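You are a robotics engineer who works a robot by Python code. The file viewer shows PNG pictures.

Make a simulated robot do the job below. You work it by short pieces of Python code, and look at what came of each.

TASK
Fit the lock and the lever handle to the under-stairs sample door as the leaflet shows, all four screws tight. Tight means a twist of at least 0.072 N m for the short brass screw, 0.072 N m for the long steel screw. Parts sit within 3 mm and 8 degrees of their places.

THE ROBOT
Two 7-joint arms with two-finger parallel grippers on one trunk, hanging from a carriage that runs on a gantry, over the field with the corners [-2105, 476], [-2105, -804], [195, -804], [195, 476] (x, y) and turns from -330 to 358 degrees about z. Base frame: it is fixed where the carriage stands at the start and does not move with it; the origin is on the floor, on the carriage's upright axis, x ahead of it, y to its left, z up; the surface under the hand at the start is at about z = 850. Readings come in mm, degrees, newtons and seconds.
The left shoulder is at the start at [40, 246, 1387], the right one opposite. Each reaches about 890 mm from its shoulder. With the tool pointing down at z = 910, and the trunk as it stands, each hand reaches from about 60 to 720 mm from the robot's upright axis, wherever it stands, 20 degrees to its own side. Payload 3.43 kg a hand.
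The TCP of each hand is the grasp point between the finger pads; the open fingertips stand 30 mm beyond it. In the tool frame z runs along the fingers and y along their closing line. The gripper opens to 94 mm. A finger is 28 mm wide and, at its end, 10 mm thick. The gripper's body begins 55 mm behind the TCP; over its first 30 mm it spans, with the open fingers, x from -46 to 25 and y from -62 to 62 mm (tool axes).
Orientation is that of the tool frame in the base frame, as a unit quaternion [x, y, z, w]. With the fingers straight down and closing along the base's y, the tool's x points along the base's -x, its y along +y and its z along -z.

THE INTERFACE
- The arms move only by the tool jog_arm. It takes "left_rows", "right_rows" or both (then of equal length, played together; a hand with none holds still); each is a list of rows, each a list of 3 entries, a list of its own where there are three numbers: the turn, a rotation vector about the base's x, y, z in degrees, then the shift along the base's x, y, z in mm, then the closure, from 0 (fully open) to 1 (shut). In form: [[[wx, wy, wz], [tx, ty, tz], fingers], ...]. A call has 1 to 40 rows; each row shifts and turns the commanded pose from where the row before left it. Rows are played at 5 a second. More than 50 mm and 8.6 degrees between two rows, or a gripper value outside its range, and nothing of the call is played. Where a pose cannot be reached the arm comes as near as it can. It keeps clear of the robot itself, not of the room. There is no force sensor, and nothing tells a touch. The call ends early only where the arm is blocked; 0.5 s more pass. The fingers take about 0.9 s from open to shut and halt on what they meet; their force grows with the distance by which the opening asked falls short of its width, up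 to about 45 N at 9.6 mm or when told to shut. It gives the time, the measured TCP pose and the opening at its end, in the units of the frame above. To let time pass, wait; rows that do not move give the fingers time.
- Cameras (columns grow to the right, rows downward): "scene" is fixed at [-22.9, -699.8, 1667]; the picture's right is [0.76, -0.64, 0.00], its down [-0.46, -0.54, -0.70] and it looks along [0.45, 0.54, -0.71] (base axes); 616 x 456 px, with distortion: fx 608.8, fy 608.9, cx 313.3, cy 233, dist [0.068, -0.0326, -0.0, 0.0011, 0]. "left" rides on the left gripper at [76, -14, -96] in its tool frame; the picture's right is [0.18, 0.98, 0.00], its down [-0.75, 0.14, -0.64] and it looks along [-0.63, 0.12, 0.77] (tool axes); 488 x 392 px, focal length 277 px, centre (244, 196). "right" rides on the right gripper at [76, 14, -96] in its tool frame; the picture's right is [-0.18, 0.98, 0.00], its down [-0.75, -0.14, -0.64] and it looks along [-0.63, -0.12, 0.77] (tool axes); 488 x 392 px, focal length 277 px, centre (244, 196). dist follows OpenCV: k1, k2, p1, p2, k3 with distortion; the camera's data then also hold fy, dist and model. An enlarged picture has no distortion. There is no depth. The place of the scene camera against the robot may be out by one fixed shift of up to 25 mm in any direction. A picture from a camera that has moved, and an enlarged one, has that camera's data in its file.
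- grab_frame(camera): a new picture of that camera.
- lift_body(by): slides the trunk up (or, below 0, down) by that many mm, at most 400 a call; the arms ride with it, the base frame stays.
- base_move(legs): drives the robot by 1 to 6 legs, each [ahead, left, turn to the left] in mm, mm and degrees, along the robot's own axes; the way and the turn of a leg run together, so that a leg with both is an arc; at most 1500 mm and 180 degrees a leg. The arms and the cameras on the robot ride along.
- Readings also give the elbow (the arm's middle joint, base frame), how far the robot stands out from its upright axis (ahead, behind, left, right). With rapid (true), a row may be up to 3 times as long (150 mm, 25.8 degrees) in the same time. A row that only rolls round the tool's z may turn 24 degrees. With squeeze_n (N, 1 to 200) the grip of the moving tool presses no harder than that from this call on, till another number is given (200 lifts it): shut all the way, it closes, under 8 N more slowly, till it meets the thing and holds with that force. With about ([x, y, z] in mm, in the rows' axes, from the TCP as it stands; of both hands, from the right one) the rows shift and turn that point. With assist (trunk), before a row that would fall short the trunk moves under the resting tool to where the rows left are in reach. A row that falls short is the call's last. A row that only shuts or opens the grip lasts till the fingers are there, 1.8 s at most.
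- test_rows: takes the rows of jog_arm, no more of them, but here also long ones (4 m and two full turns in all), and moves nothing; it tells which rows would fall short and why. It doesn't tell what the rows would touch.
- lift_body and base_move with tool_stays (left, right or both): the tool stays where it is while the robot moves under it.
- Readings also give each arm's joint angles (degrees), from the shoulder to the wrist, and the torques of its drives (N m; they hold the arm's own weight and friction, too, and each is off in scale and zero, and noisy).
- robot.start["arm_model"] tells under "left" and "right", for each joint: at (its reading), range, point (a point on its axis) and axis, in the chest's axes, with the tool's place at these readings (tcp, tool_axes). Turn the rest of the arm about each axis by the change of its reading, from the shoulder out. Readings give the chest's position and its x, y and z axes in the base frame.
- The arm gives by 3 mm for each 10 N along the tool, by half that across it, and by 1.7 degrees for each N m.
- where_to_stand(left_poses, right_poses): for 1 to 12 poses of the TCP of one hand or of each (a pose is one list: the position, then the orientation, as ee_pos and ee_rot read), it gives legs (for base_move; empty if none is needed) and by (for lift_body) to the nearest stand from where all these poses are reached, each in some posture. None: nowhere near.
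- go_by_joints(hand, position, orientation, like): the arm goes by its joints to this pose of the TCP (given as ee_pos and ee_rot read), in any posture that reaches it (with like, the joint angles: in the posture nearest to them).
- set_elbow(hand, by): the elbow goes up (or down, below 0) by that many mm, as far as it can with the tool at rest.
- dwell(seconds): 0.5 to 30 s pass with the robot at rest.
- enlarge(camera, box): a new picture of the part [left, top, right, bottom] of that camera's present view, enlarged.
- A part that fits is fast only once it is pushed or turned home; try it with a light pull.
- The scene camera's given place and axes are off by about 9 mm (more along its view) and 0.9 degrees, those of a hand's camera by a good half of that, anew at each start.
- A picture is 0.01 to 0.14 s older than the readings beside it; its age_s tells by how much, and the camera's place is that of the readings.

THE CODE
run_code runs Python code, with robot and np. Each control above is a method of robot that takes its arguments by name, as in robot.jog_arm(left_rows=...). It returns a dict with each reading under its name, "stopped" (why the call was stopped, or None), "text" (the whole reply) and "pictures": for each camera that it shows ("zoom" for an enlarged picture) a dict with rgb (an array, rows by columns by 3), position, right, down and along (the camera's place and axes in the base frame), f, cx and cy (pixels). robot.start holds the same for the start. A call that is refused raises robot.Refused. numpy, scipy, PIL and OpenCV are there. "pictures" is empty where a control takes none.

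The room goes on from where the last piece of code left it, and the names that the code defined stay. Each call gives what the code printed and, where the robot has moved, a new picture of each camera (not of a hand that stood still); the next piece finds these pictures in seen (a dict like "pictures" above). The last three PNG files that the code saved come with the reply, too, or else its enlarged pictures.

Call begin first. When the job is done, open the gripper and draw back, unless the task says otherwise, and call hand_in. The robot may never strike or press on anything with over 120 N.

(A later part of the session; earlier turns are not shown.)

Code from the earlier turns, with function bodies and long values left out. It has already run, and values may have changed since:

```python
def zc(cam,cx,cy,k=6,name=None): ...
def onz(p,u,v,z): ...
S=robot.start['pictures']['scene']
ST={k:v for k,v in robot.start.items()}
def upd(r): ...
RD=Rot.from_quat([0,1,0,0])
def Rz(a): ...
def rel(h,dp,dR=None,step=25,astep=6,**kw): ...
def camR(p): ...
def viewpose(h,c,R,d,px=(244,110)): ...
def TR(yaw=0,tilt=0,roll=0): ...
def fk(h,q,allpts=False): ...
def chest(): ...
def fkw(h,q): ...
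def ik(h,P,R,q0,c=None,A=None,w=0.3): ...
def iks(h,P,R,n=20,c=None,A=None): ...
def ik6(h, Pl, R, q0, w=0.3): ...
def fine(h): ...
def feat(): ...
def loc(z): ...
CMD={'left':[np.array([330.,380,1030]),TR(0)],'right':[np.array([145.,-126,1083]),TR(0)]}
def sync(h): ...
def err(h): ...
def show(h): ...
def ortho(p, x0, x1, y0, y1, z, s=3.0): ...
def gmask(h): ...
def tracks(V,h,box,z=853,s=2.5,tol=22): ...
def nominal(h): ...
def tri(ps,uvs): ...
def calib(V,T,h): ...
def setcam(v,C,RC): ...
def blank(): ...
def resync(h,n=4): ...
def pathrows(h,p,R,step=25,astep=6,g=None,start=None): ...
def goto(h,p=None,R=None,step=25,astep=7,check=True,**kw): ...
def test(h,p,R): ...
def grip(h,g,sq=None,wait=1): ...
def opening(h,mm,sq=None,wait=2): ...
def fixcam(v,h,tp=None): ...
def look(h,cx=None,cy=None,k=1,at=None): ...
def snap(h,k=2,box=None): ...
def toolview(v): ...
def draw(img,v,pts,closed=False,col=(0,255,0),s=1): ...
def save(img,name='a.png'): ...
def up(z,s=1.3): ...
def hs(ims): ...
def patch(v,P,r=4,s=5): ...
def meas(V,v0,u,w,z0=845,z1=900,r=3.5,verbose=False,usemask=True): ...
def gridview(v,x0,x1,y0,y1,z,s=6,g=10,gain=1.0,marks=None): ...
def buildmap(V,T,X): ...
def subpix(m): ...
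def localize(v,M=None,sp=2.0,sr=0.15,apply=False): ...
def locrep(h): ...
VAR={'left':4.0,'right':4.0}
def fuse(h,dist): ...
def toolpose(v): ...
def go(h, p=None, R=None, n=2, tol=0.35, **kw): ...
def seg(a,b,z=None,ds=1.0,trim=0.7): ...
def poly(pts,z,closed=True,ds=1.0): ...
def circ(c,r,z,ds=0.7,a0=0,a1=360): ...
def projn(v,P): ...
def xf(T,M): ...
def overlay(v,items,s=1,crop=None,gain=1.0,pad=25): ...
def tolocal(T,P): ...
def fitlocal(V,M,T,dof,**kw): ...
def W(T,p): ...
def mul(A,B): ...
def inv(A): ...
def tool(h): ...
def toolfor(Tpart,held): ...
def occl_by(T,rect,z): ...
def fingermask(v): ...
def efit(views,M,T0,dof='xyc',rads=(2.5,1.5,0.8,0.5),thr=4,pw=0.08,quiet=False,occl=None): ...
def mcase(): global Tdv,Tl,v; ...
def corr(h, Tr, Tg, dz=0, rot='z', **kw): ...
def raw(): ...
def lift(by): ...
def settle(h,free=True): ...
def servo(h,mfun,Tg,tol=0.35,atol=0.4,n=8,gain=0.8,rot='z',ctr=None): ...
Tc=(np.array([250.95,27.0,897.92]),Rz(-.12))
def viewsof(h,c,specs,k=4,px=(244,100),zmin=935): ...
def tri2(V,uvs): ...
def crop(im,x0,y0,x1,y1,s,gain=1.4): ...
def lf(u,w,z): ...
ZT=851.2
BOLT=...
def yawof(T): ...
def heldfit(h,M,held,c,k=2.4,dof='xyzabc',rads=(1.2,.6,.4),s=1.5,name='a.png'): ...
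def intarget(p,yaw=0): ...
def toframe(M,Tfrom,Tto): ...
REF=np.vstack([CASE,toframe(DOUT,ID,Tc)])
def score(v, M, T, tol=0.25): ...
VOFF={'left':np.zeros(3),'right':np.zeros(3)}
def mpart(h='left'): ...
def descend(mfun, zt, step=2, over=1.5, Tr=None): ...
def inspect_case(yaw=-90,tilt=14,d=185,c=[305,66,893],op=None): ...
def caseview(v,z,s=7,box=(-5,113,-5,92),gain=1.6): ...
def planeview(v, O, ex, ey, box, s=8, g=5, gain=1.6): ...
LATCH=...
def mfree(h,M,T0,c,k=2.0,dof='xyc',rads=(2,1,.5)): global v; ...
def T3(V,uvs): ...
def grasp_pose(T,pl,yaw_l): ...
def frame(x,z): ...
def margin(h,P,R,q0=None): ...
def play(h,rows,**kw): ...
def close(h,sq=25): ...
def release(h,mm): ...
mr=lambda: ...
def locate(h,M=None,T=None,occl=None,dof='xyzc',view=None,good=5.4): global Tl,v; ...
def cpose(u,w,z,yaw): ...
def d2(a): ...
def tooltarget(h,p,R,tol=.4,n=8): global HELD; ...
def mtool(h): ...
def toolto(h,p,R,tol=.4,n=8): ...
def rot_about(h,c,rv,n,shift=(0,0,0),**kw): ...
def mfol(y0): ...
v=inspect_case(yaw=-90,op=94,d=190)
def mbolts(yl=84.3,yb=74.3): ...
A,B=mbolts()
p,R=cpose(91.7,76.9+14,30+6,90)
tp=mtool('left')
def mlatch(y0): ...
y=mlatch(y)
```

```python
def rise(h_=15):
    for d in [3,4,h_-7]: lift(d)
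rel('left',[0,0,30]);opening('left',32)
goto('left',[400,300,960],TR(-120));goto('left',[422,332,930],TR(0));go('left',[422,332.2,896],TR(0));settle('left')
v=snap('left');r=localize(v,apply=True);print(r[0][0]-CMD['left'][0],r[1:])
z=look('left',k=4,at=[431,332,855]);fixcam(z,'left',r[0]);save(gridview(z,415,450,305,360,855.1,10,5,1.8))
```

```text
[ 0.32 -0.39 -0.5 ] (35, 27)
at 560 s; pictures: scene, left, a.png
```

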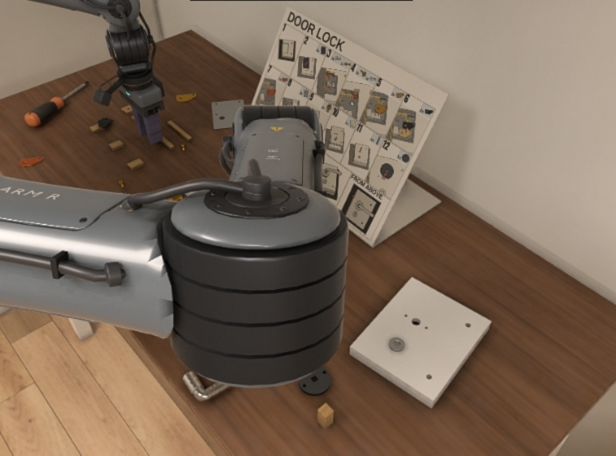

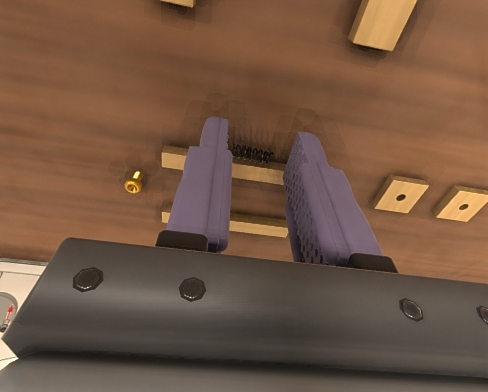

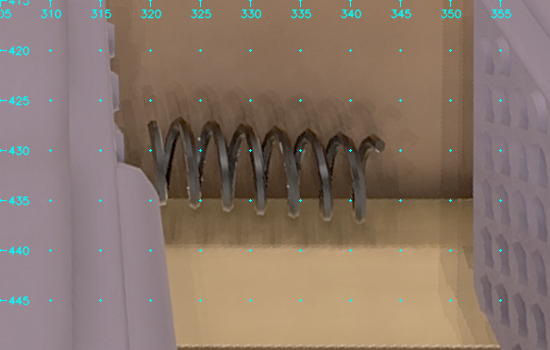

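```python
rel('left',[-.3,0,0]);lift(-9);lift(-4);settle('left');show('left')
close('left',8);a=look('left',k=4,at=[431,332,855])['rgb']
lift(1.0);rel('left',[-26,0,0],step=5);settle('left');b=look('left',k=4,at=[405,332,855])['rgb']
lift(-1.0);close('left',3);release('left',32);rise(15)
v=snap('left');r=localize(v,apply=True);print(r[0][0]-CMD['left'][0],r[1:])
z=look('left',k=4,at=[405,332,855]);fixcam(z,'left',r[0]);save(hs([a,b,gridview(z,390,425,305,360,855.1,10,5,1.8)]))
```

```text
left cmd [422.02 332.31 883.49] err [ 0.88 -0.21  0.11  0.   -0.04  0.  ] open 32.1 q [ 67  37 -91  60 -68  -9 111]
closed left 23.9
closed left 23.8
[-0.7   0.05 -1.82] (34, 26)
at 572 s; pictures: scene, left, a.png
```

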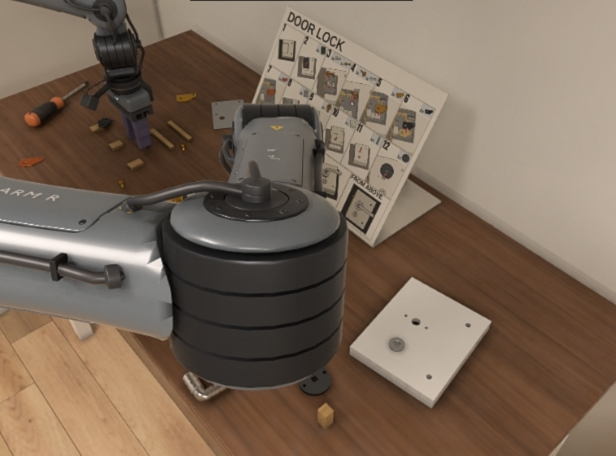

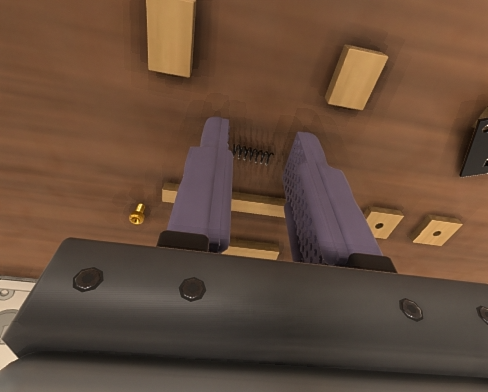

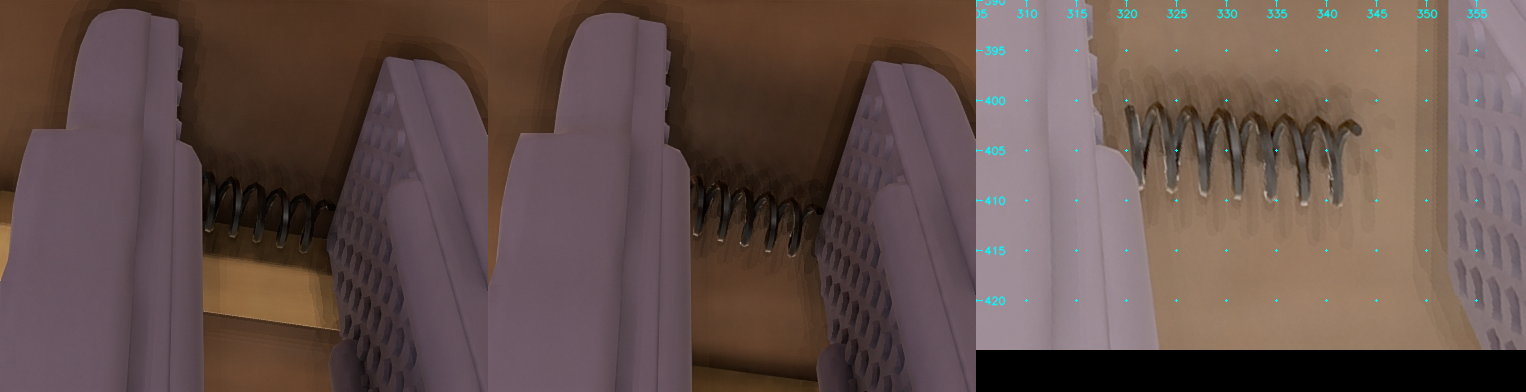

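```python
opening('left',16)
ax=np.append(d2(85.5),0);sc=np.array([405.3,331.6,855.1])
R=TR(85.5);g=sc+ax*9.5+[0,0,-2.6+30]
goto('left',CMD['left'][0]+[0,0,25]);goto('left',g+[0,0,35],R);go('left',g+[0,0,12],R);settle('left')
v=snap('left');r=localize(v,apply=True);off=r[0][0]-CMD['left'][0];print(off,r[1:])
z=look('left',k=4,at=sc);fixcam(z,'left',r[0]);save(gridview(z,390,425,305,360,855.1,10,5,1.8));print(r[0][0],g)
```

```text
[ 0.06 -0.52 -0.45] (37, 22)
[406.16 339.85 894.3 ] [406.05 341.07 882.5 ]
at 586 s; pictures: scene, left, a.png
```

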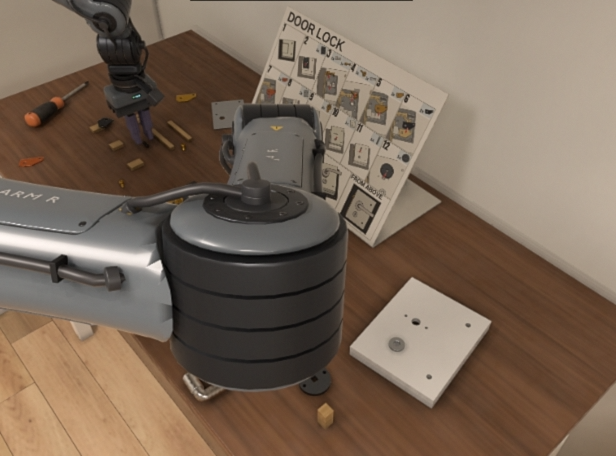

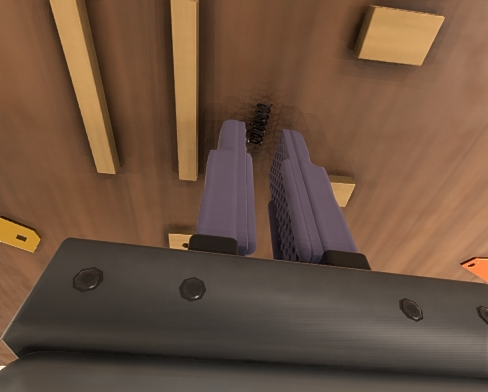

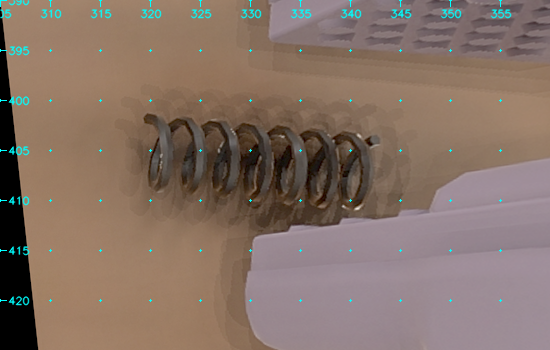

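```python
lift(-8);lift(-4.0);settle('left');show('left')
v=snap('left');r=localize(v,apply=True);print(r[0][0],r[1:]);zg=r[0][0][2]
close('left',12);rise(15);settle('left')
z=look('left',k=5,at=CMD['left'][0]+CMD['left'][1].apply([12,0,28]));tv=toolview(z)
zs=zg-855.1;print(zs)
save(hs([z['rgb'],planeview(tv,[0,0,zs],[-1,0,0],[0,1,0],(-30,10,-15,15),10,5,1.8)]))
```

```text
left cmd [406.06 340.42 883.06] err [-0.06  0.08  0.54  0.09  0.09  0.11] open 16.5 q [  84   35 -127   70  -50    8 -145]
[406.4  340.13 882.72] (29, 17)
closed left 7.1
27.624346063130815
at 592 s; pictures: scene, left, a.png
```

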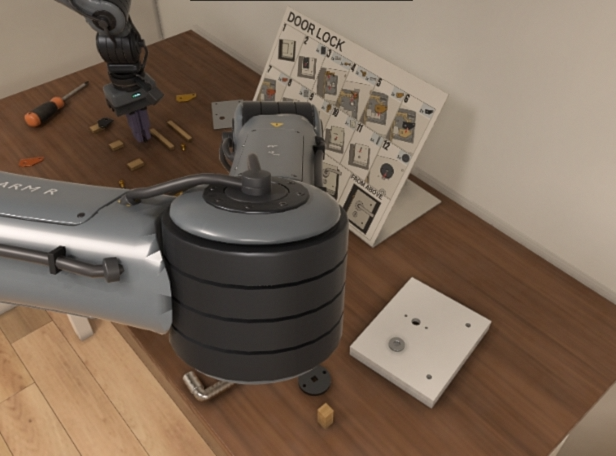

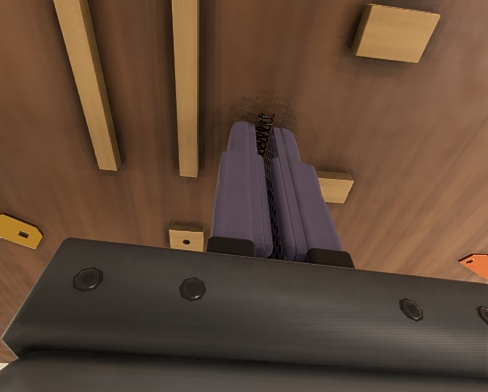

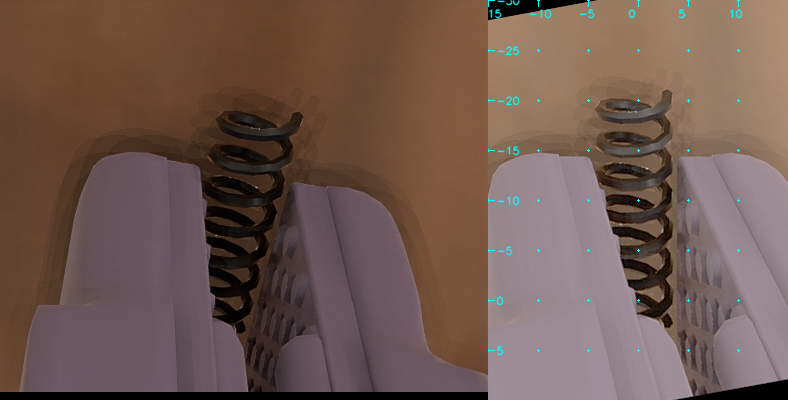

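```python
HELD=(np.array([9.0,-.25,27.6]),RD*Rz(-90))
Tg=intarget([91.65,15.9,2.9]);p,R=toolfor(Tg,HELD);print(p,(R*RD.inv()).as_rotvec(degrees=True))
goto('left',CMD['left'][0]+[0,0,60],step=12);goto('left',p+[0,0,30],R,step=15);go('left',p+[0,0,7],R,step=8);settle('left');show('left')
VOFF['left']*=0
Tr=servo('left',mpart,Tg,atol=1,gain=.6,tol=.35)
lift(-(Tr[0][2]-Tg[0][2])+1.0);Tr=servo('left',mpart,Tg,atol=1,gain=.6,tol=.4)
z=look('left',k=3,at=Tr[0]);save(z['rgb'])
```

```text
[342.4   51.71 928.42] [-0.   -0.   89.88]
left cmd [342.4   51.71 935.42] err [-0.4  -0.01  0.78 -0.   -0.32  0.28] open 7.1 q [  82   11 -116   81  -62   -4 -109]
part in case [91.38 14.65  9.62] [0.   0.   0.37] vis-cmd [-0.33 -1.25 -0.28] sc 5.48
part in case [91.87 15.24  8.7 ] [ 0.   -0.12  0.28] vis-cmd [-0.16 -1.33 -0.74] sc 5.81
part in case [91.9  15.3   8.71] [ 0.   -0.12  0.35] vis-cmd [-0.02 -1.67 -0.72] sc 5.78
part in case [92.54 16.11  8.71] [-0.   -0.19  0.33] vis-cmd [ 0.26 -1.26 -0.45] sc 5.78
part in case [91.1  16.01  7.7 ] [-0.   -0.23  0.32] vis-cmd [-0.39 -1.29 -1.18] sc 5.88
part in case [91.11 16.02  7.71] [-0.   -0.23  0.31] vis-cmd [-0.71 -1.22 -1.17] sc 5.87
part in case [91.82 15.29  7.72] [-0.   -0.26  0.31] vis-cmd [-0.97 -1.47 -0.98] sc 5.96
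part in case [92.47 16.13  8.72] [-0.   -0.28  0.31] vis-cmd [ 0.08 -1.51  0.15] sc 5.92
servo not converged [-0.82 -0.23] -0.3138797931101525
part in case [91.61 16.44  3.06] [-0.   -0.28  0.27] vis-cmd [-0.77 -1.21 -0.69] sc 5.96
part in case [91.66 16.39  3.1 ] [-0.   -0.29  0.27] vis-cmd [-0.75 -1.11 -0.62] sc 5.97
part in case [91.69 16.42  3.12] [-0.   -0.29  0.28] vis-cmd [-0.71 -0.79 -0.6 ] sc 5.95
part in case [91.77 14.87  3.12] [-0.   -0.3   0.22] vis-cmd [-0.59 -1.08 -0.54] sc 6.00
part in case [92.39 15.69  4.11] [-0.   -0.31  0.21] vis-cmd [-0.43 -1.5   0.36] sc 6.01
part in case [91.01 15.59  4.09] [-0.   -0.31  0.25] vis-cmd [-1.06 -1.79  0.18] sc 5.95
part in case [91.64 16.42  4.05] [-0.   -0.32  0.25] vis-cmd [-0.84 -0.89 -0.19] sc 5.95
part in case [91.02 15.64  4.03] [-0.   -0.32  0.21] vis-cmd [-1.03 -1.62 -0.34] sc 5.94
servo not converged [0.63 0.26] -0.2112308251804871
at 611 s; pictures: scene, right, left, a.png
```

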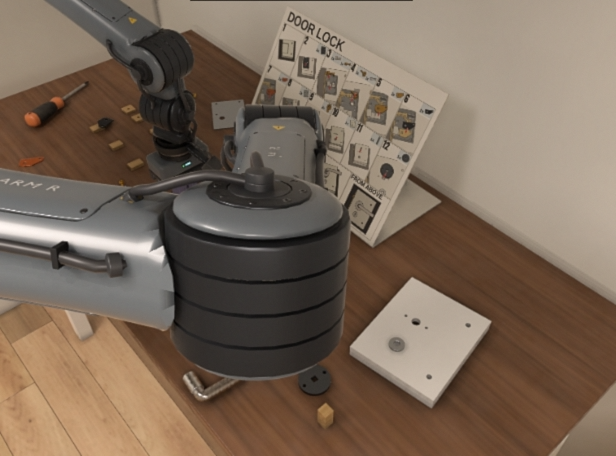

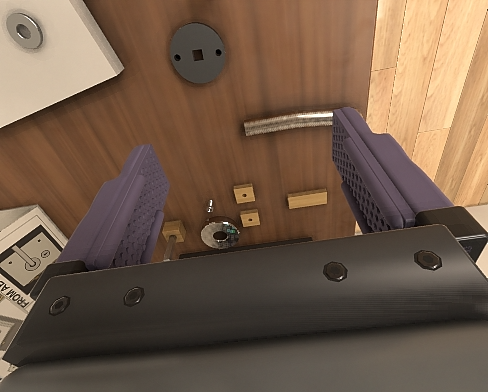

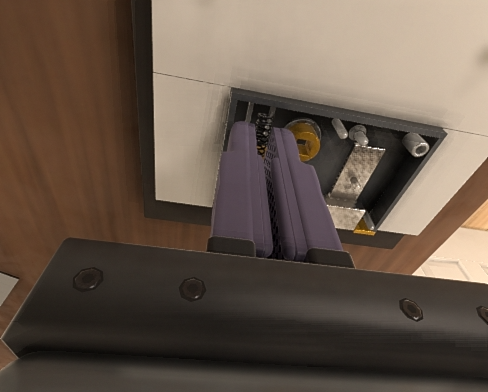

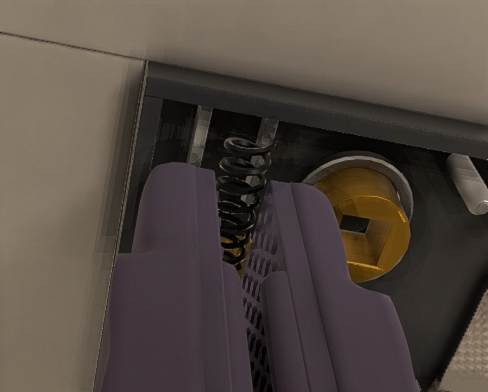

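```python
for i in range(6):
    L=tolocal(Tc,Tr[0])
    if abs(L[0]-91.65)<.45 and abs(L[1]-16)<.75: break
    rel('left',[np.clip((91.65-L[0])*.5,-.35,.35),np.clip((16-L[1])*.3,-.3,.3),0]);settle('left');Tr=mpart()
lift(-(tolocal(Tc,Tr[0])[2]-2.7));Tr=mpart();L=tolocal(Tc,Tr[0])
if abs(L[0]-91.65)<.8 and abs(L[1]-16)<1.0:
    close('left',2);release('left',11.5);upd(robot.dwell(seconds=1))
    rise(25);opening('left',60);locate('left');z=look('left',k=3,at=W(Tc,[88,20,-7]));fixcam(z,'left',v['tool']);save(hs([z['rgb'],caseview(z,-7,10,(60,110,-5,45),2)]))
```

```text
part in case [91.8  15.72  3.93] [-0.   -0.32  0.23] vis-cmd [-0.82 -1.62 -0.93] sc 5.93
part in case [92.05 15.91  2.44] [-0.   -0.32  0.25] vis-cmd [-0.57 -1.43 -1.19] sc 5.98
closed left 7.3
at 619 s; pictures: scene, right, left, a.png
```

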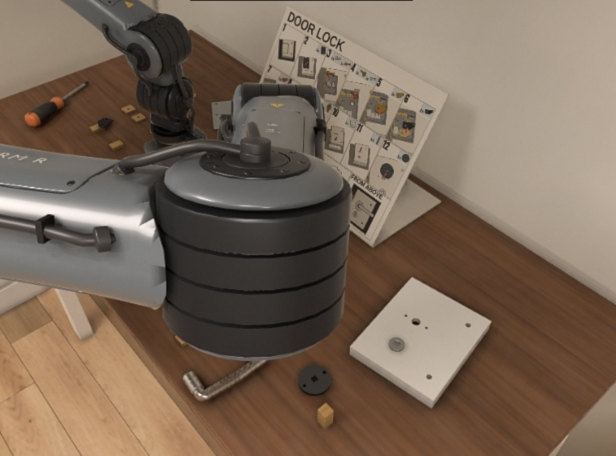

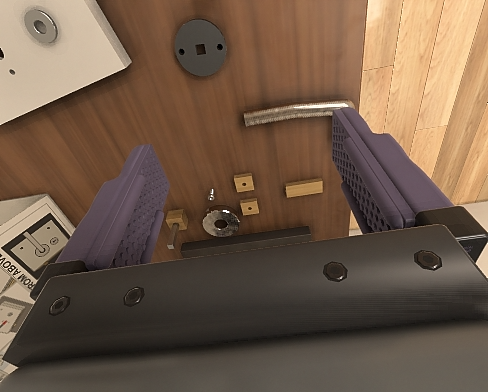

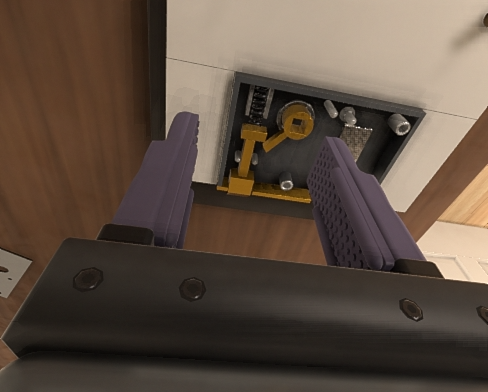

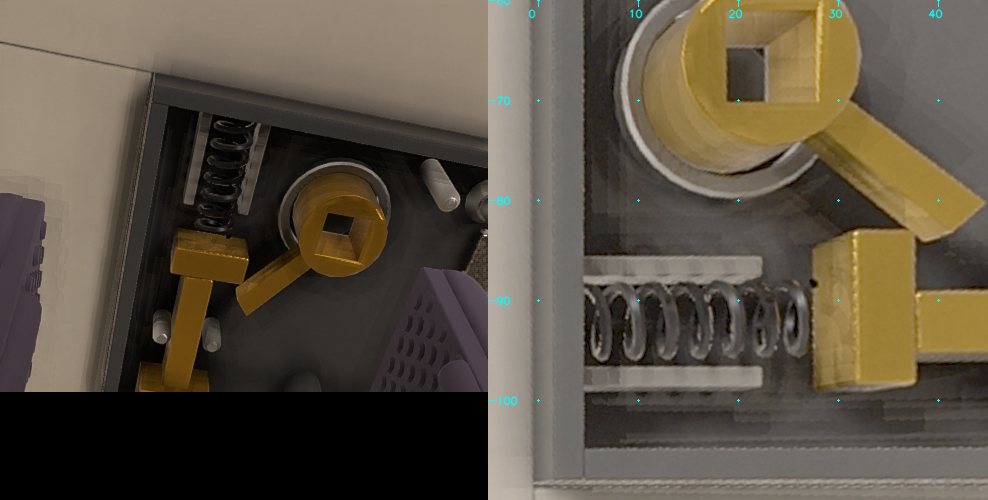

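```python
goto('left',[330,300,1040],TR(-150));goto('left',[330,380,1060],TR(0))
def base(dx,dy=0,da=0):
    c0,A0=chest();r=upd(robot.base_move(legs=[[dx,dy,da]]));upd(robot.dwell(seconds=0.8))
    if r['stopped']: print('base stopped',r['stopped'])
    for h in CMD: sync(h);VAR[h]=2
    print('chest',ST['chest position'],ST['robot x, y, heading'])
lift(1340-ST['chest position'][2]);base(120)
goto('left',[450,400,980],TR(0,5));settle('left');locrep('left')
VBr=viewsof('left',[568,445,853],[(0,12,205),(-90,8,205),(-45,-8,215)],k=4)
save(hs([v['rgb'] for v in VBr]),'a.png')
```

```text
chest [-9.7, 0.3, 1340.0] [-9.3, -2.3, 0.4]
cmd [449.97 400.66 979.77] vis-cmd [ 0.13 -0.12  0.08] [ 0.01 -0.07 -0.02] read-cmd [-0.47  0.84  0.03  0.03 -0.09 -0.  ] (57, 44)
0 12 not moved: left hand would fall short: row 4 (row 4: joint 3 at its end (1 is at the shoulder); short by 10.0 mm and 0.0 degrees; another posture of the arm reaches the last pose; with assist the robot looks for a place from which the rows are in reach)
at 640 s; pictures: scene, right, left, a.png
```

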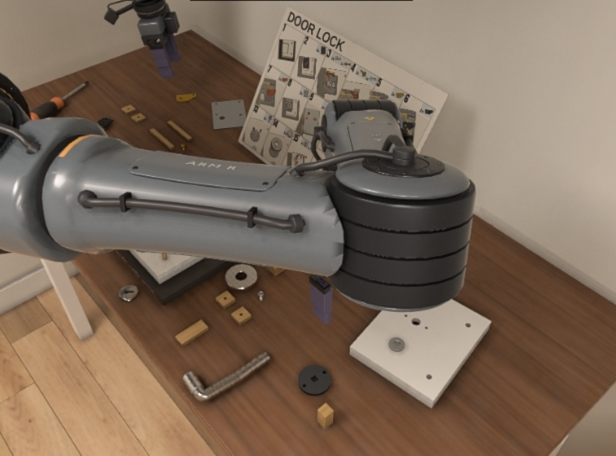

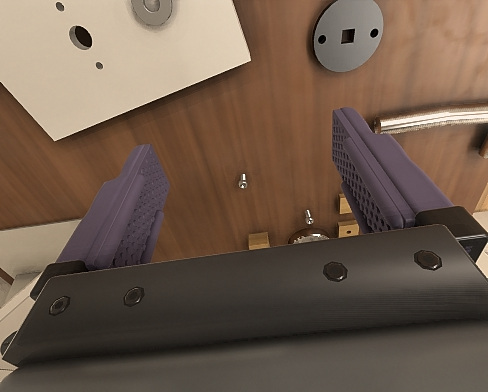

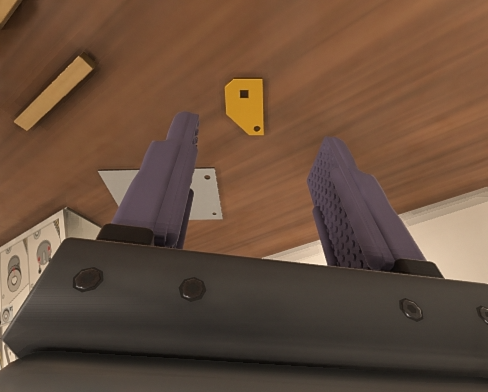

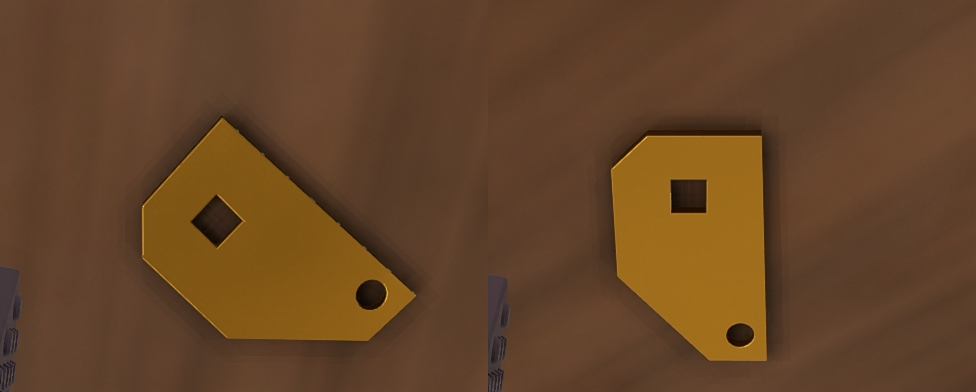

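```python
c0=[(222,120),(416,295),(369,340),(227,337),(143,259),(143,208)];c1=[(762,136),(767,360),(711,360),(618,276),(611,171),(646,136)]
for p,q in zip(c0,c1): print(tri2(VBr,[p,(q[0]-488,q[1])]))
for vv,cs,hole,win in [(VBr[0],c0,(371.5,294),[(217,195),(245,221),(218,248),(191,221)]),(VBr[1],[(a-488,b) for a,b in c1],(252,335),[(183,180),(218,180),(219,213),(184,213)])]:
    P=np.array([onz(vv,u,w,853.0) for u,w in cs]);Hh=onz(vv,*hole,853.0);d=P[0]-P[1];yaw=np.degrees(np.arctan2(d[1],d[0]))-90
    T=(np.array([Hh[0],Hh[1],ZT]),Rz(yaw));print(T[0],yaw)
    print(np.array([tolocal(T,p)[:2] for p in P]).T,np.array([tolocal(T,onz(vv,u,w,853.0))[:2] for u,w in win]).T)
print('thick',onz(VBr[1],220,136,853.0),onz(VBr[1],220,130.5,853.0),VBr[1]['position'])
```

```text
[561.85 455.66 852.51   0.56]
[602.16 432.5  851.6    0.72]
[595.97 422.93 851.46   0.59]
[569.75 419.28 852.46   0.67]
[552.41 430.79 852.8    0.68]
[551.11 439.18 851.83   0.67]
[593.9  432.33 851.2 ] 60.42635896323608
[[  4.98   4.98  -6.39 -22.52 -21.16 -14.35]
 [ 39.61  -6.35  -5.67  14.92  35.55  40.93]] [[ -4.63  -4.84 -11.33 -10.78]
 [ 32.53  25.98  26.61  33.19]]
[593.22 430.96 851.2 ] 59.8907484160691
[[  5.18   5.18  -6.02 -22.42 -21.19 -14.48]
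 [ 39.58  -6.24  -5.55  14.49  35.06  40.85]] [[-10.89  -4.77  -4.96 -11.23]
 [ 32.75  32.36  26.15  26.55]]
thick [556.48 447.68 853.  ] [555.69 448.2  853.  ] [ 484.08  496.03 1037.83]
at 640 s; pictures: none, as the robot has not moved
```

```python
for uv in [(190,30),(450,198),(616,310),(0,98),(15,205),(215,456),(616,375),(540,456)]: print(uv,onz(S,*uv,851))
v=look('left');print([onz(v,u,w,851) for u,w in [(280,256),(395,220),(487,193)]])
save(hs([zc('scene',200,45,5)['rgb'],zc('left',400,210,3)['rgb']]))
```

```text
(190, 30) [746.41 742.79 851.  ]
(450, 198) [ 768.4  -183.78  851.  ]
(616, 310) [ 763.94 -542.1   851.  ]
(0, 98) [220.33 737.64 851.  ]
(15, 205) [102.53 350.27 851.  ]
(215, 456) [ 116.17 -325.33  851.  ]
(616, 375) [ 652.03 -608.06  851.  ]
(540, 456) [ 457.63 -610.61  851.  ]
[array([779.97, 349.44, 851.  ]), array([779.38, 493.75, 851.  ]), array([782.09, 578.29, 851.  ])]
at 640 s; pictures: a.png
```

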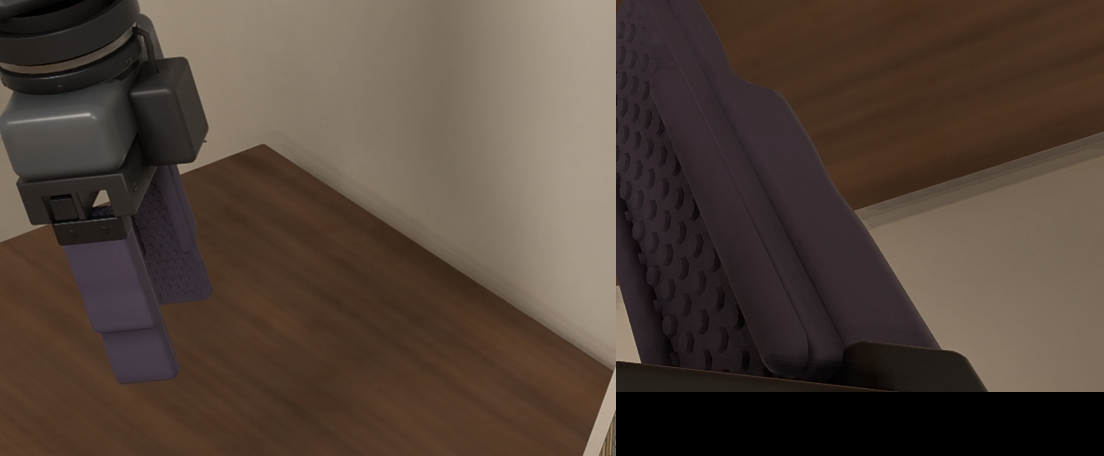

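```python
LO=[(2.51,39.85),(5.48,-5.96),(-5.83,-5.99),(-23.37,13.22),(-23.40,33.86),(-17.0,39.88)]
LEV=np.vstack([poly(LO,2,ds=.7),circ((0,0),2.7,2,.35),poly([(-13.05,25.7),(-6.65,25.7),(-6.65,32.1),(-13.05,32.1)],2,ds=.4)])
Tlv=efit(VBr[0],LEV,(np.array([593.9,432.3,ZT]),Rz(56.6)),'xyc',rads=(1.2,.6,.3))
LG=(Rz(3.7).apply([-8.7,18.5,30.0]),TR(93.7))
def lever_down(Tlv,h='left',op=36):
    global v
    opening(h,op);p,R=mul(Tlv,LG)
    goto(h,p+[0,0,50],R);go(h,p+[0,0,8],R);settle(h)
    for i in range(3):
        Tv=mfree(h,LEV,Tlv if i==0 else Tv,[-9,17,2],k=3,rads=(2,1,.4));d=mul(Tv,LG)[0]-CMD[h][0];print('off',d,'yaw',yawof(Tv))
        if np.abs(d[:2]).max()<.6: break
        goto(h,CMD[h][0]+[d[0],d[1],0],mul(Tv,LG)[1]);settle(h)
    def hz():
        nonlocal Tv
        Tv=mfree(h,LEV,Tv,[-9,17,2],k=3,dof='xyzc',rads=(1.5,.7,.3));return mul(inv(Tv),v['tool'])[0]
    z0=hz()[2];lift(-5);z0=hz()[2];lag=0
    for i in range(8):
        lift(-.8);L=hz();lag=max(0,lag+.8-(z0-L[2])-.1);z0=L[2];print('tool on lever',L,'cmd z %.1f'%CMD[h][0][2],'lag %.1f'%lag)
        if lag>1.0: break
    lift(0.7);print(hz());return Tv
goto('left',[560,430,980],TR(-150))
Tv=lever_down(Tlv);save(overlay(v,[(LEV,Tv)],1.5));show('left')
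```

```text
fit [593.65 432.3  851.2 ] rot [ 0.    0.   56.39] n 288 / 288 in0.2: 0.79
off [ 0.03 -0.74 -7.92] yaw 56.49381989317733
off [ 0.28  0.12 -7.5 ] yaw 56.356055049407715
tool on lever [-10.35  18.55  30.86] cmd z 882.9 lag 0.0
tool on lever [-10.44  18.5   29.69] cmd z 882.1 lag 0.0
tool on lever [-10.22  18.4   29.07] cmd z 881.3 lag 0.1
tool on lever [-10.18  18.66  28.32] cmd z 880.5 lag 0.0
tool on lever [-10.26  18.6   28.28] cmd z 879.7 lag 0.7
tool on lever [-10.27  18.55  28.28] cmd z 878.9 lag 1.4
[-10.27  18.55  28.28]
left cmd [573.95 433.44 879.6 ] err [-0.05 -0.74 -0.   -0.08 -0.09  0.09] open 35.2 q [  84   36 -125   51  -56   19  -97]
at 658 s; pictures: scene, right, left, a.png
```

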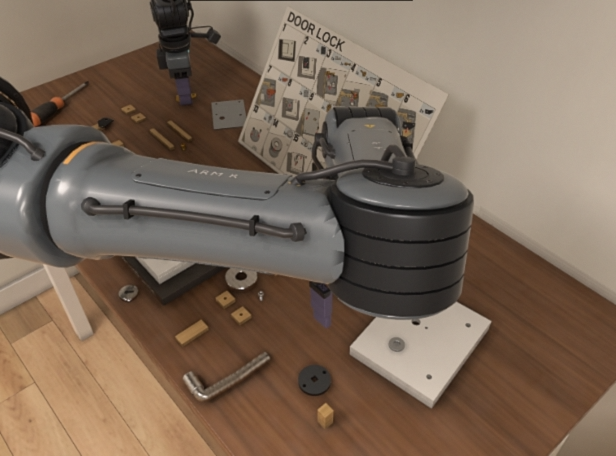

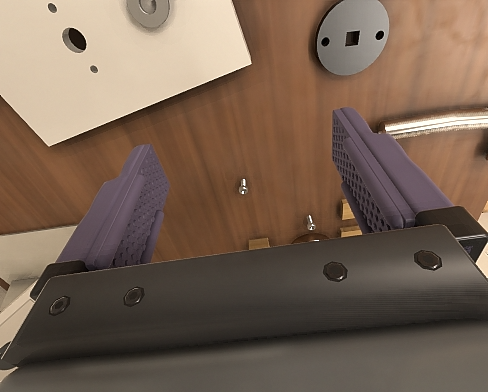

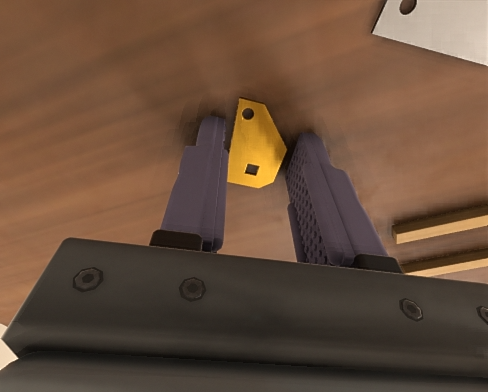

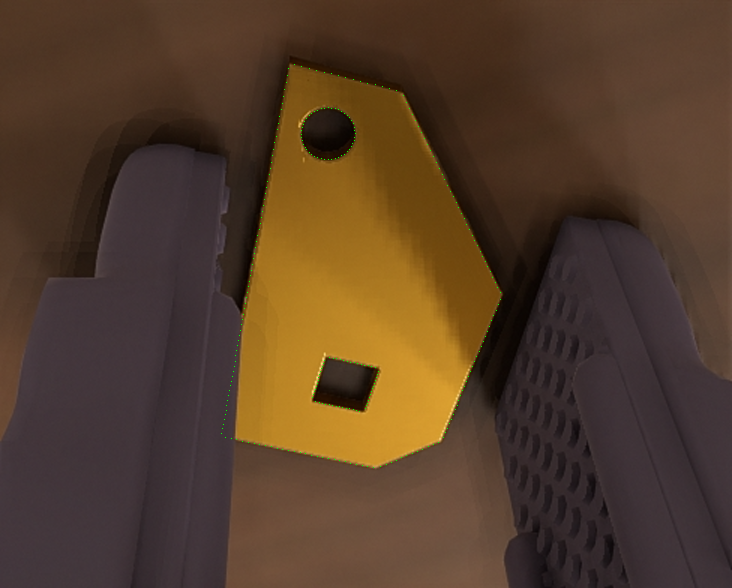

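```python
for vv in VBr: efit(vv,LEV,Tlv,'xyzc',rads=(1.2,.6,.3))
close('left',20)
T1=mfree('left',LEV,Tv,[-9,17,2],k=3,dof='xyzc',rads=(1.5,.7,.3));HELD=mul(inv(tool('left')),T1);print(HELD[0])
rise(12);settle('left')
H1=heldfit('left',LEV,HELD,[-9,17,2],k=3,dof='xyzc',rads=(1,.5,.3));H2=heldfit('left',LEV,H1,[-9,17,2],k=3,dof='xyzabc',rads=(.6,.3),name=None)
for i in range(4): rel('left',[0,0,2]);rel('left',[0,0,-2])
H3=heldfit('left',LEV,H1,[-9,17,2],k=3,dof='xyzc',rads=(1,.5,.3),name=None)
```

```text
fit [593.47 432.62 852.83] rot [ 0.    0.   56.24] n 288 / 288 in0.2: 0.98
  fit [592.94 431.17 851.74] rot [ 0.    0.   56.22] n 288 / 288 in0.2: 0.99
closed left 26.9
[18.95 -9.05 28.5 ]
held [18.91 -9.09 28.49] [  0.07   0.09 -92.75] open 26.9
held [20.29 -9.42 25.32] [ -1.76  -1.31 -92.8 ] open 26.9
held [18.92 -9.09 28.48] [  0.07   0.09 -92.75] open 26.9
at 666 s; pictures: scene, right, left, a.png
```

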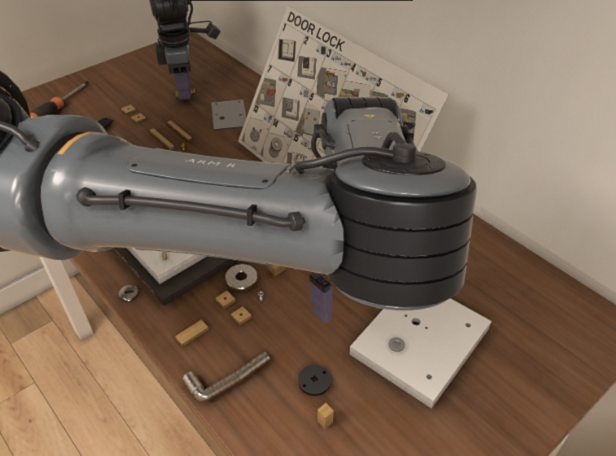

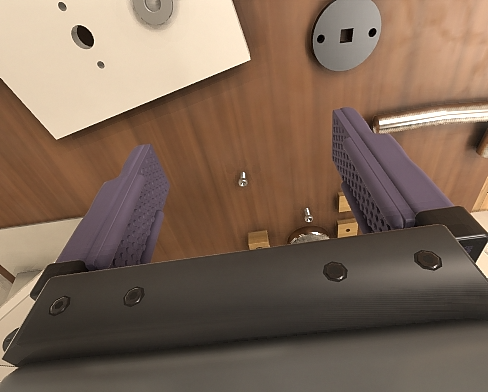

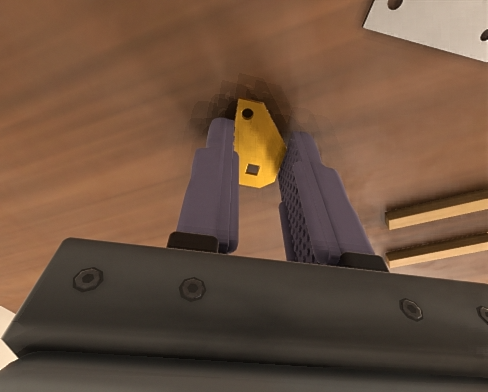

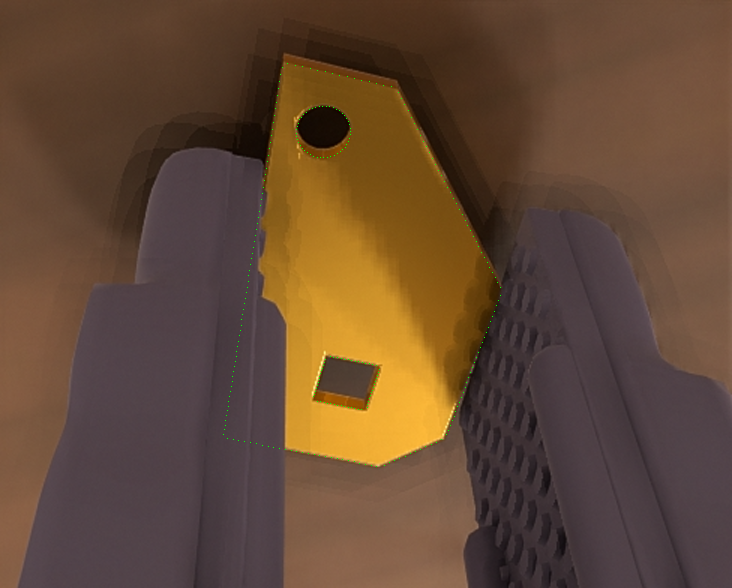

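```python
LEV[:,:2]*=1.0055
HELD=heldfit('left',LEV,H1,[-9,17,2],k=3,dof='xyzc',rads=(1,.5,.3),name=None)
Tg=intarget([37.7,12.5,-9],-0.3);p,R=toolfor(Tg,HELD)
goto('left',CMD['left'][0]+[0,0,65],step=10);goto('left',[400,300,965],step=14);goto('left',p+[0,0,45],R,step=14,astep=5);go('left',p+[0,0,17],R,step=8);settle('left');show('left')
VOFF['left']*=0
HELD=heldfit('left',LEV,HELD,[-9,17,2],k=3,dof='xyzc',rads=(1,.5,.3),name=None)
Tr=servo('left',mpart,Tg,atol=.8,gain=.6,tol=.45)
lift(-(tolocal(Tc,Tr[0])[2]-1.5));Tr=servo('left',mpart,Tg,atol=.8,gain=.5,tol=.35,n=12)
PINS=np.vstack([circ((37.7,12.55),1.1,-.3,.3),circ((28,40.3),1.0,-.7,.3)])
def zoomcheck(h,items,at,k=3,s=1.5,name='a.png',gain=1.2):
    z=look(h,k=k,at=at);fixcam(z,h,v['tool']);save(overlay(z,items,s,gain=gain),name);return z
z=zoomcheck('left',[(PINS,Tc),(LEV,Tr)],W(Tr,[-9,15,2]))
```

```text
held [18.64 -9.02 29.14] [  0.07   0.09 -92.75] open 26.9
left cmd [279.06  57.42 935.38] err [ 0.34 -0.52  0.62 -0.   -0.12 -0.13] open 26.9 q [  88   14 -117  122  -67  -16  -74]
held [18.36 -9.01 29.65] [  0.07   0.09 -92.66] open 26.9
part in case [37.6  10.88  6.93] [-0.   -0.04 -0.27] vis-cmd [-0.28 -1.59 -0.93] sc 5.39
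part in case [37.43 12.37  6.85] [-0.   -0.07 -0.29] vis-cmd [-0.59 -1.07 -1.06] sc 5.42
part in case [37.85 12.21  2.08] [-0.   -0.07 -0.27] vis-cmd [-0.17 -1.24 -0.48] sc 5.40
at 680 s; pictures: scene, right, left, a.png
```

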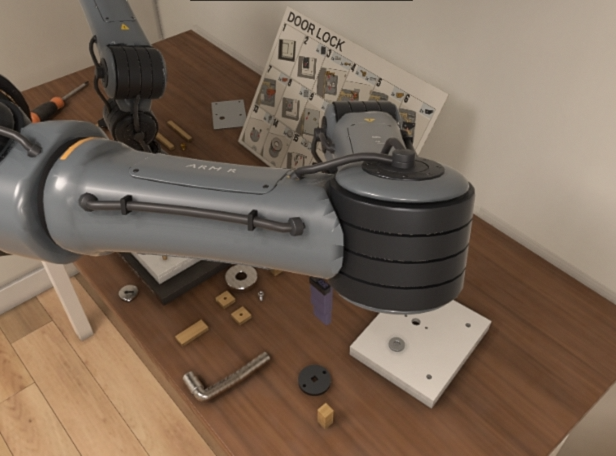

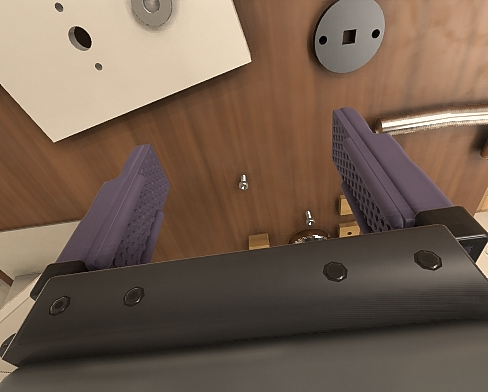

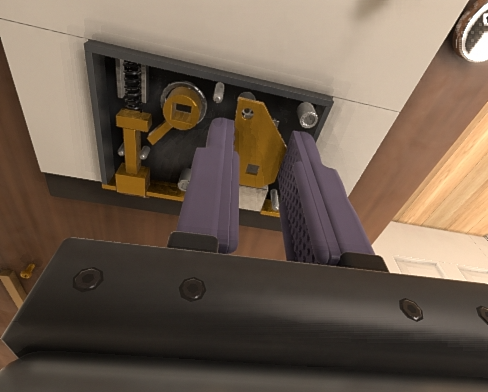

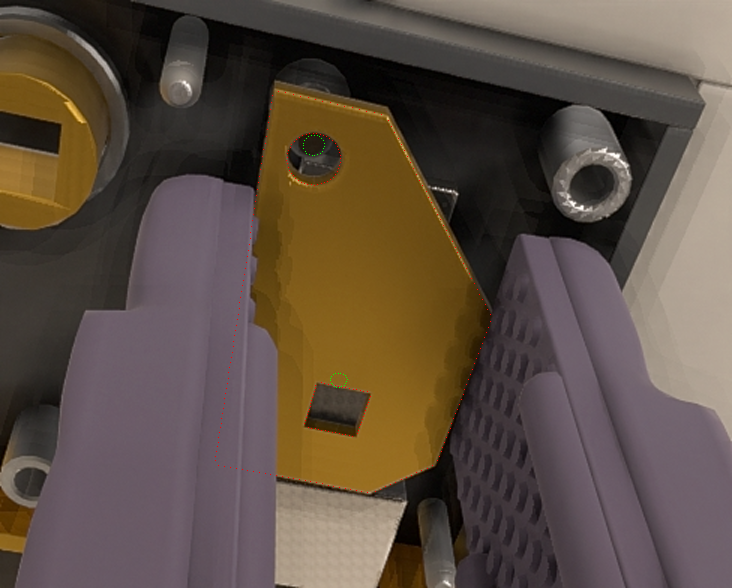

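```python
HELD=(np.array([18.5,-9.02,29.4]),HELD[1])
def mlev(h='left'):
    Tr=mpart(h);T=efit(v,LEV,Tr,'xyc',rads=(1,.5,.3),quiet=True);d=T[0]-Tr[0];d2_=W(T,[-9.9,29,0])-W(Tr,[-9.9,29,0])
    print('      shift in hand',d[:2],d2_[:2],'open',ST[h+'_opening']);return Tr
for i in range(4):
    lift(-1.5);Tr=mlev()
z=zoomcheck('left',[(PINS,Tc),(LEV,Tr)],W(Tr,[-9,15,2]))
```

```text
part in case [37.62 12.17  0.86] [-0.   -0.07 -0.29] vis-cmd [-0.41 -1.14 -0.45] sc 5.16
      shift in hand [0.12 0.08] [0.11 0.08] open 26.9
part in case [37.81 12.16 -0.69] [-0.   -0.07 -0.28] vis-cmd [-0.23 -1.15 -0.5 ] sc 5.09
      shift in hand [0.18 0.05] [0.09 0.01] open 26.9
part in case [37.77 12.14 -1.92] [-0.   -0.07 -0.28] vis-cmd [-0.26 -1.16 -0.23] sc 5.13
      shift in hand [0.16 0.1 ] [0.07 0.07] open 26.9
part in case [37.62 12.32 -3.62] [-0.   -0.07 -0.28] vis-cmd [-0.41 -0.98 -0.43] sc 5.13
      shift in hand [0.15 0.09] [0.09 0.07] open 26.9
at 683 s; pictures: scene, right, left, a.png
```

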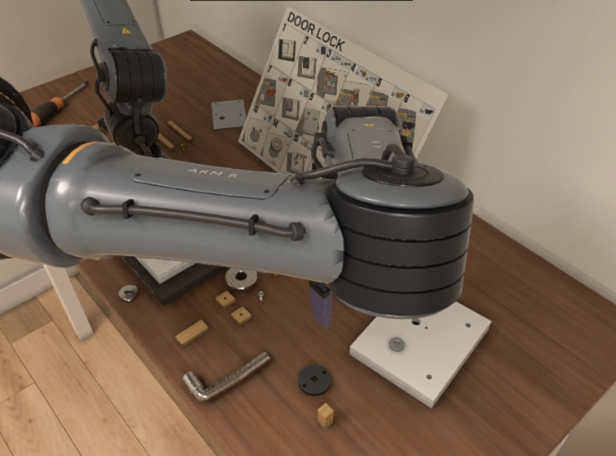

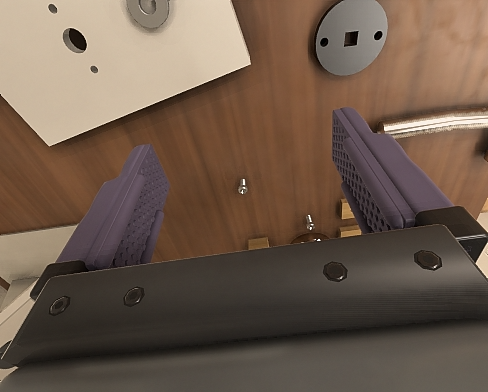

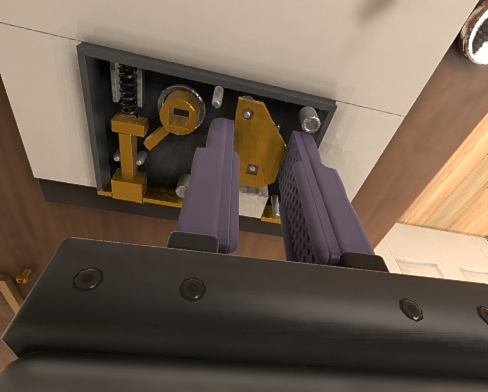

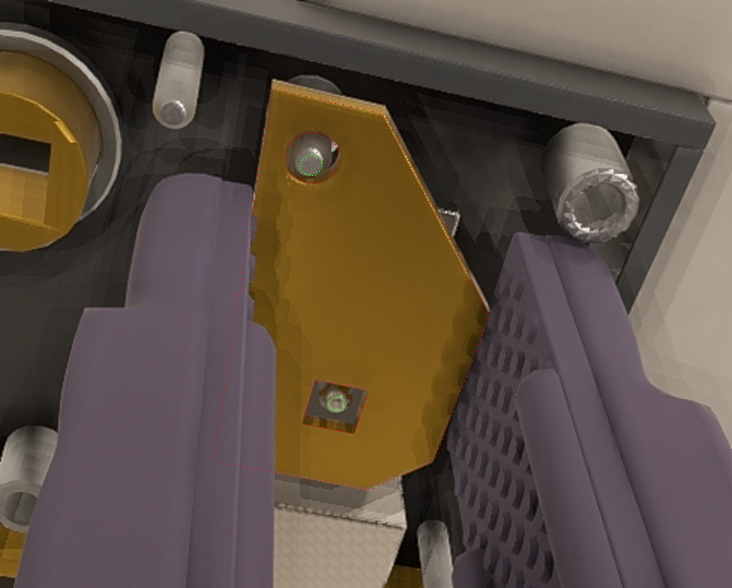

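```python
lift(-1.7);Tr=mlev();lift(-1.7);Tr=mlev()
close('left',3);release('left',30.6);print(ST['left_opening'])
rise(25);opening('left',60);locate('left')
def levcheck(zl):
    z=look('left',k=3,at=W(Tc,[28,28,zl]));fixcam(z,'left',v['tool']);T=efit(z,LEV,intarget([37.7,12.5,zl]),'xyzc',rads=(1.2,.6,.3),quiet=True);L=mul(inv(Tc),T);print('lever',L[0],yawof(L));save(overlay(z,[(PINS,Tc),(LEV,T)],1.5,gain=1.3))
levcheck(-9)
```

```text
part in case [37.71 12.48 -5.44] [-0.   -0.07 -0.28] vis-cmd [-0.33 -0.82 -0.55] sc 5.06
      shift in hand [0.2  0.09] [0.07 0.05] open 26.9
part in case [37.52 12.4  -7.01] [-0.   -0.07 -0.29] vis-cmd [-0.52 -0.9  -0.42] sc 5.04
      shift in hand [0.11 0.03] [0.06 0.01] open 26.9
closed left 27.1
29.3
lever [38.   11.6  -7.58] -1.5734559979186478
at 690 s; pictures: scene, right, left, a.png
```

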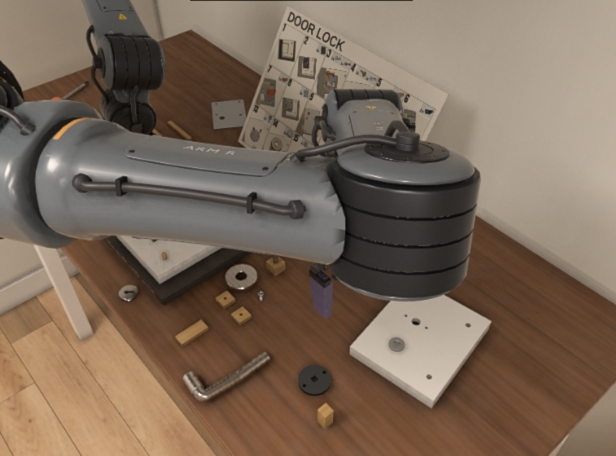

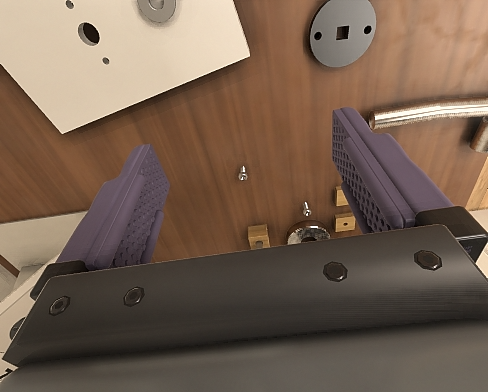

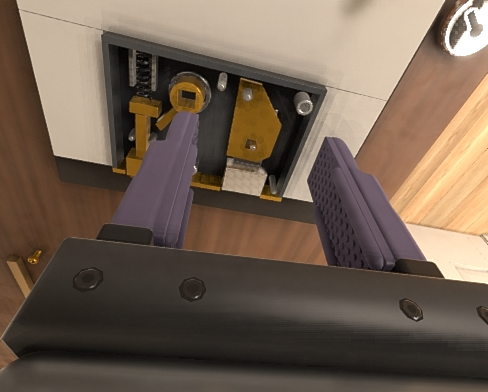

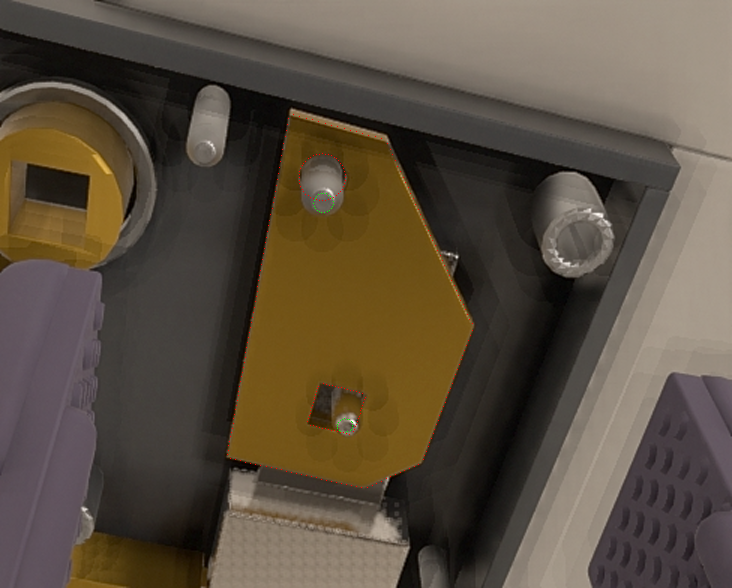

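```python
goto('left',[330,250,1000],TR(-200));opening('left',80)
VK2=viewsof('left',[372,467,856],[(-200,8,205),(-110,0,205),(-20,0,210),(-280,0,210)],k=3.5)
save(np.vstack([hs([(255*(v['rgb']/255.)**.7).astype(np.uint8) for v in VK2[:2]]),hs([(255*(v['rgb']/255.)**.7).astype(np.uint8) for v in VK2[2:]])]),'a.png')
```

```text
at 712 s; pictures: scene, left, a.png
```

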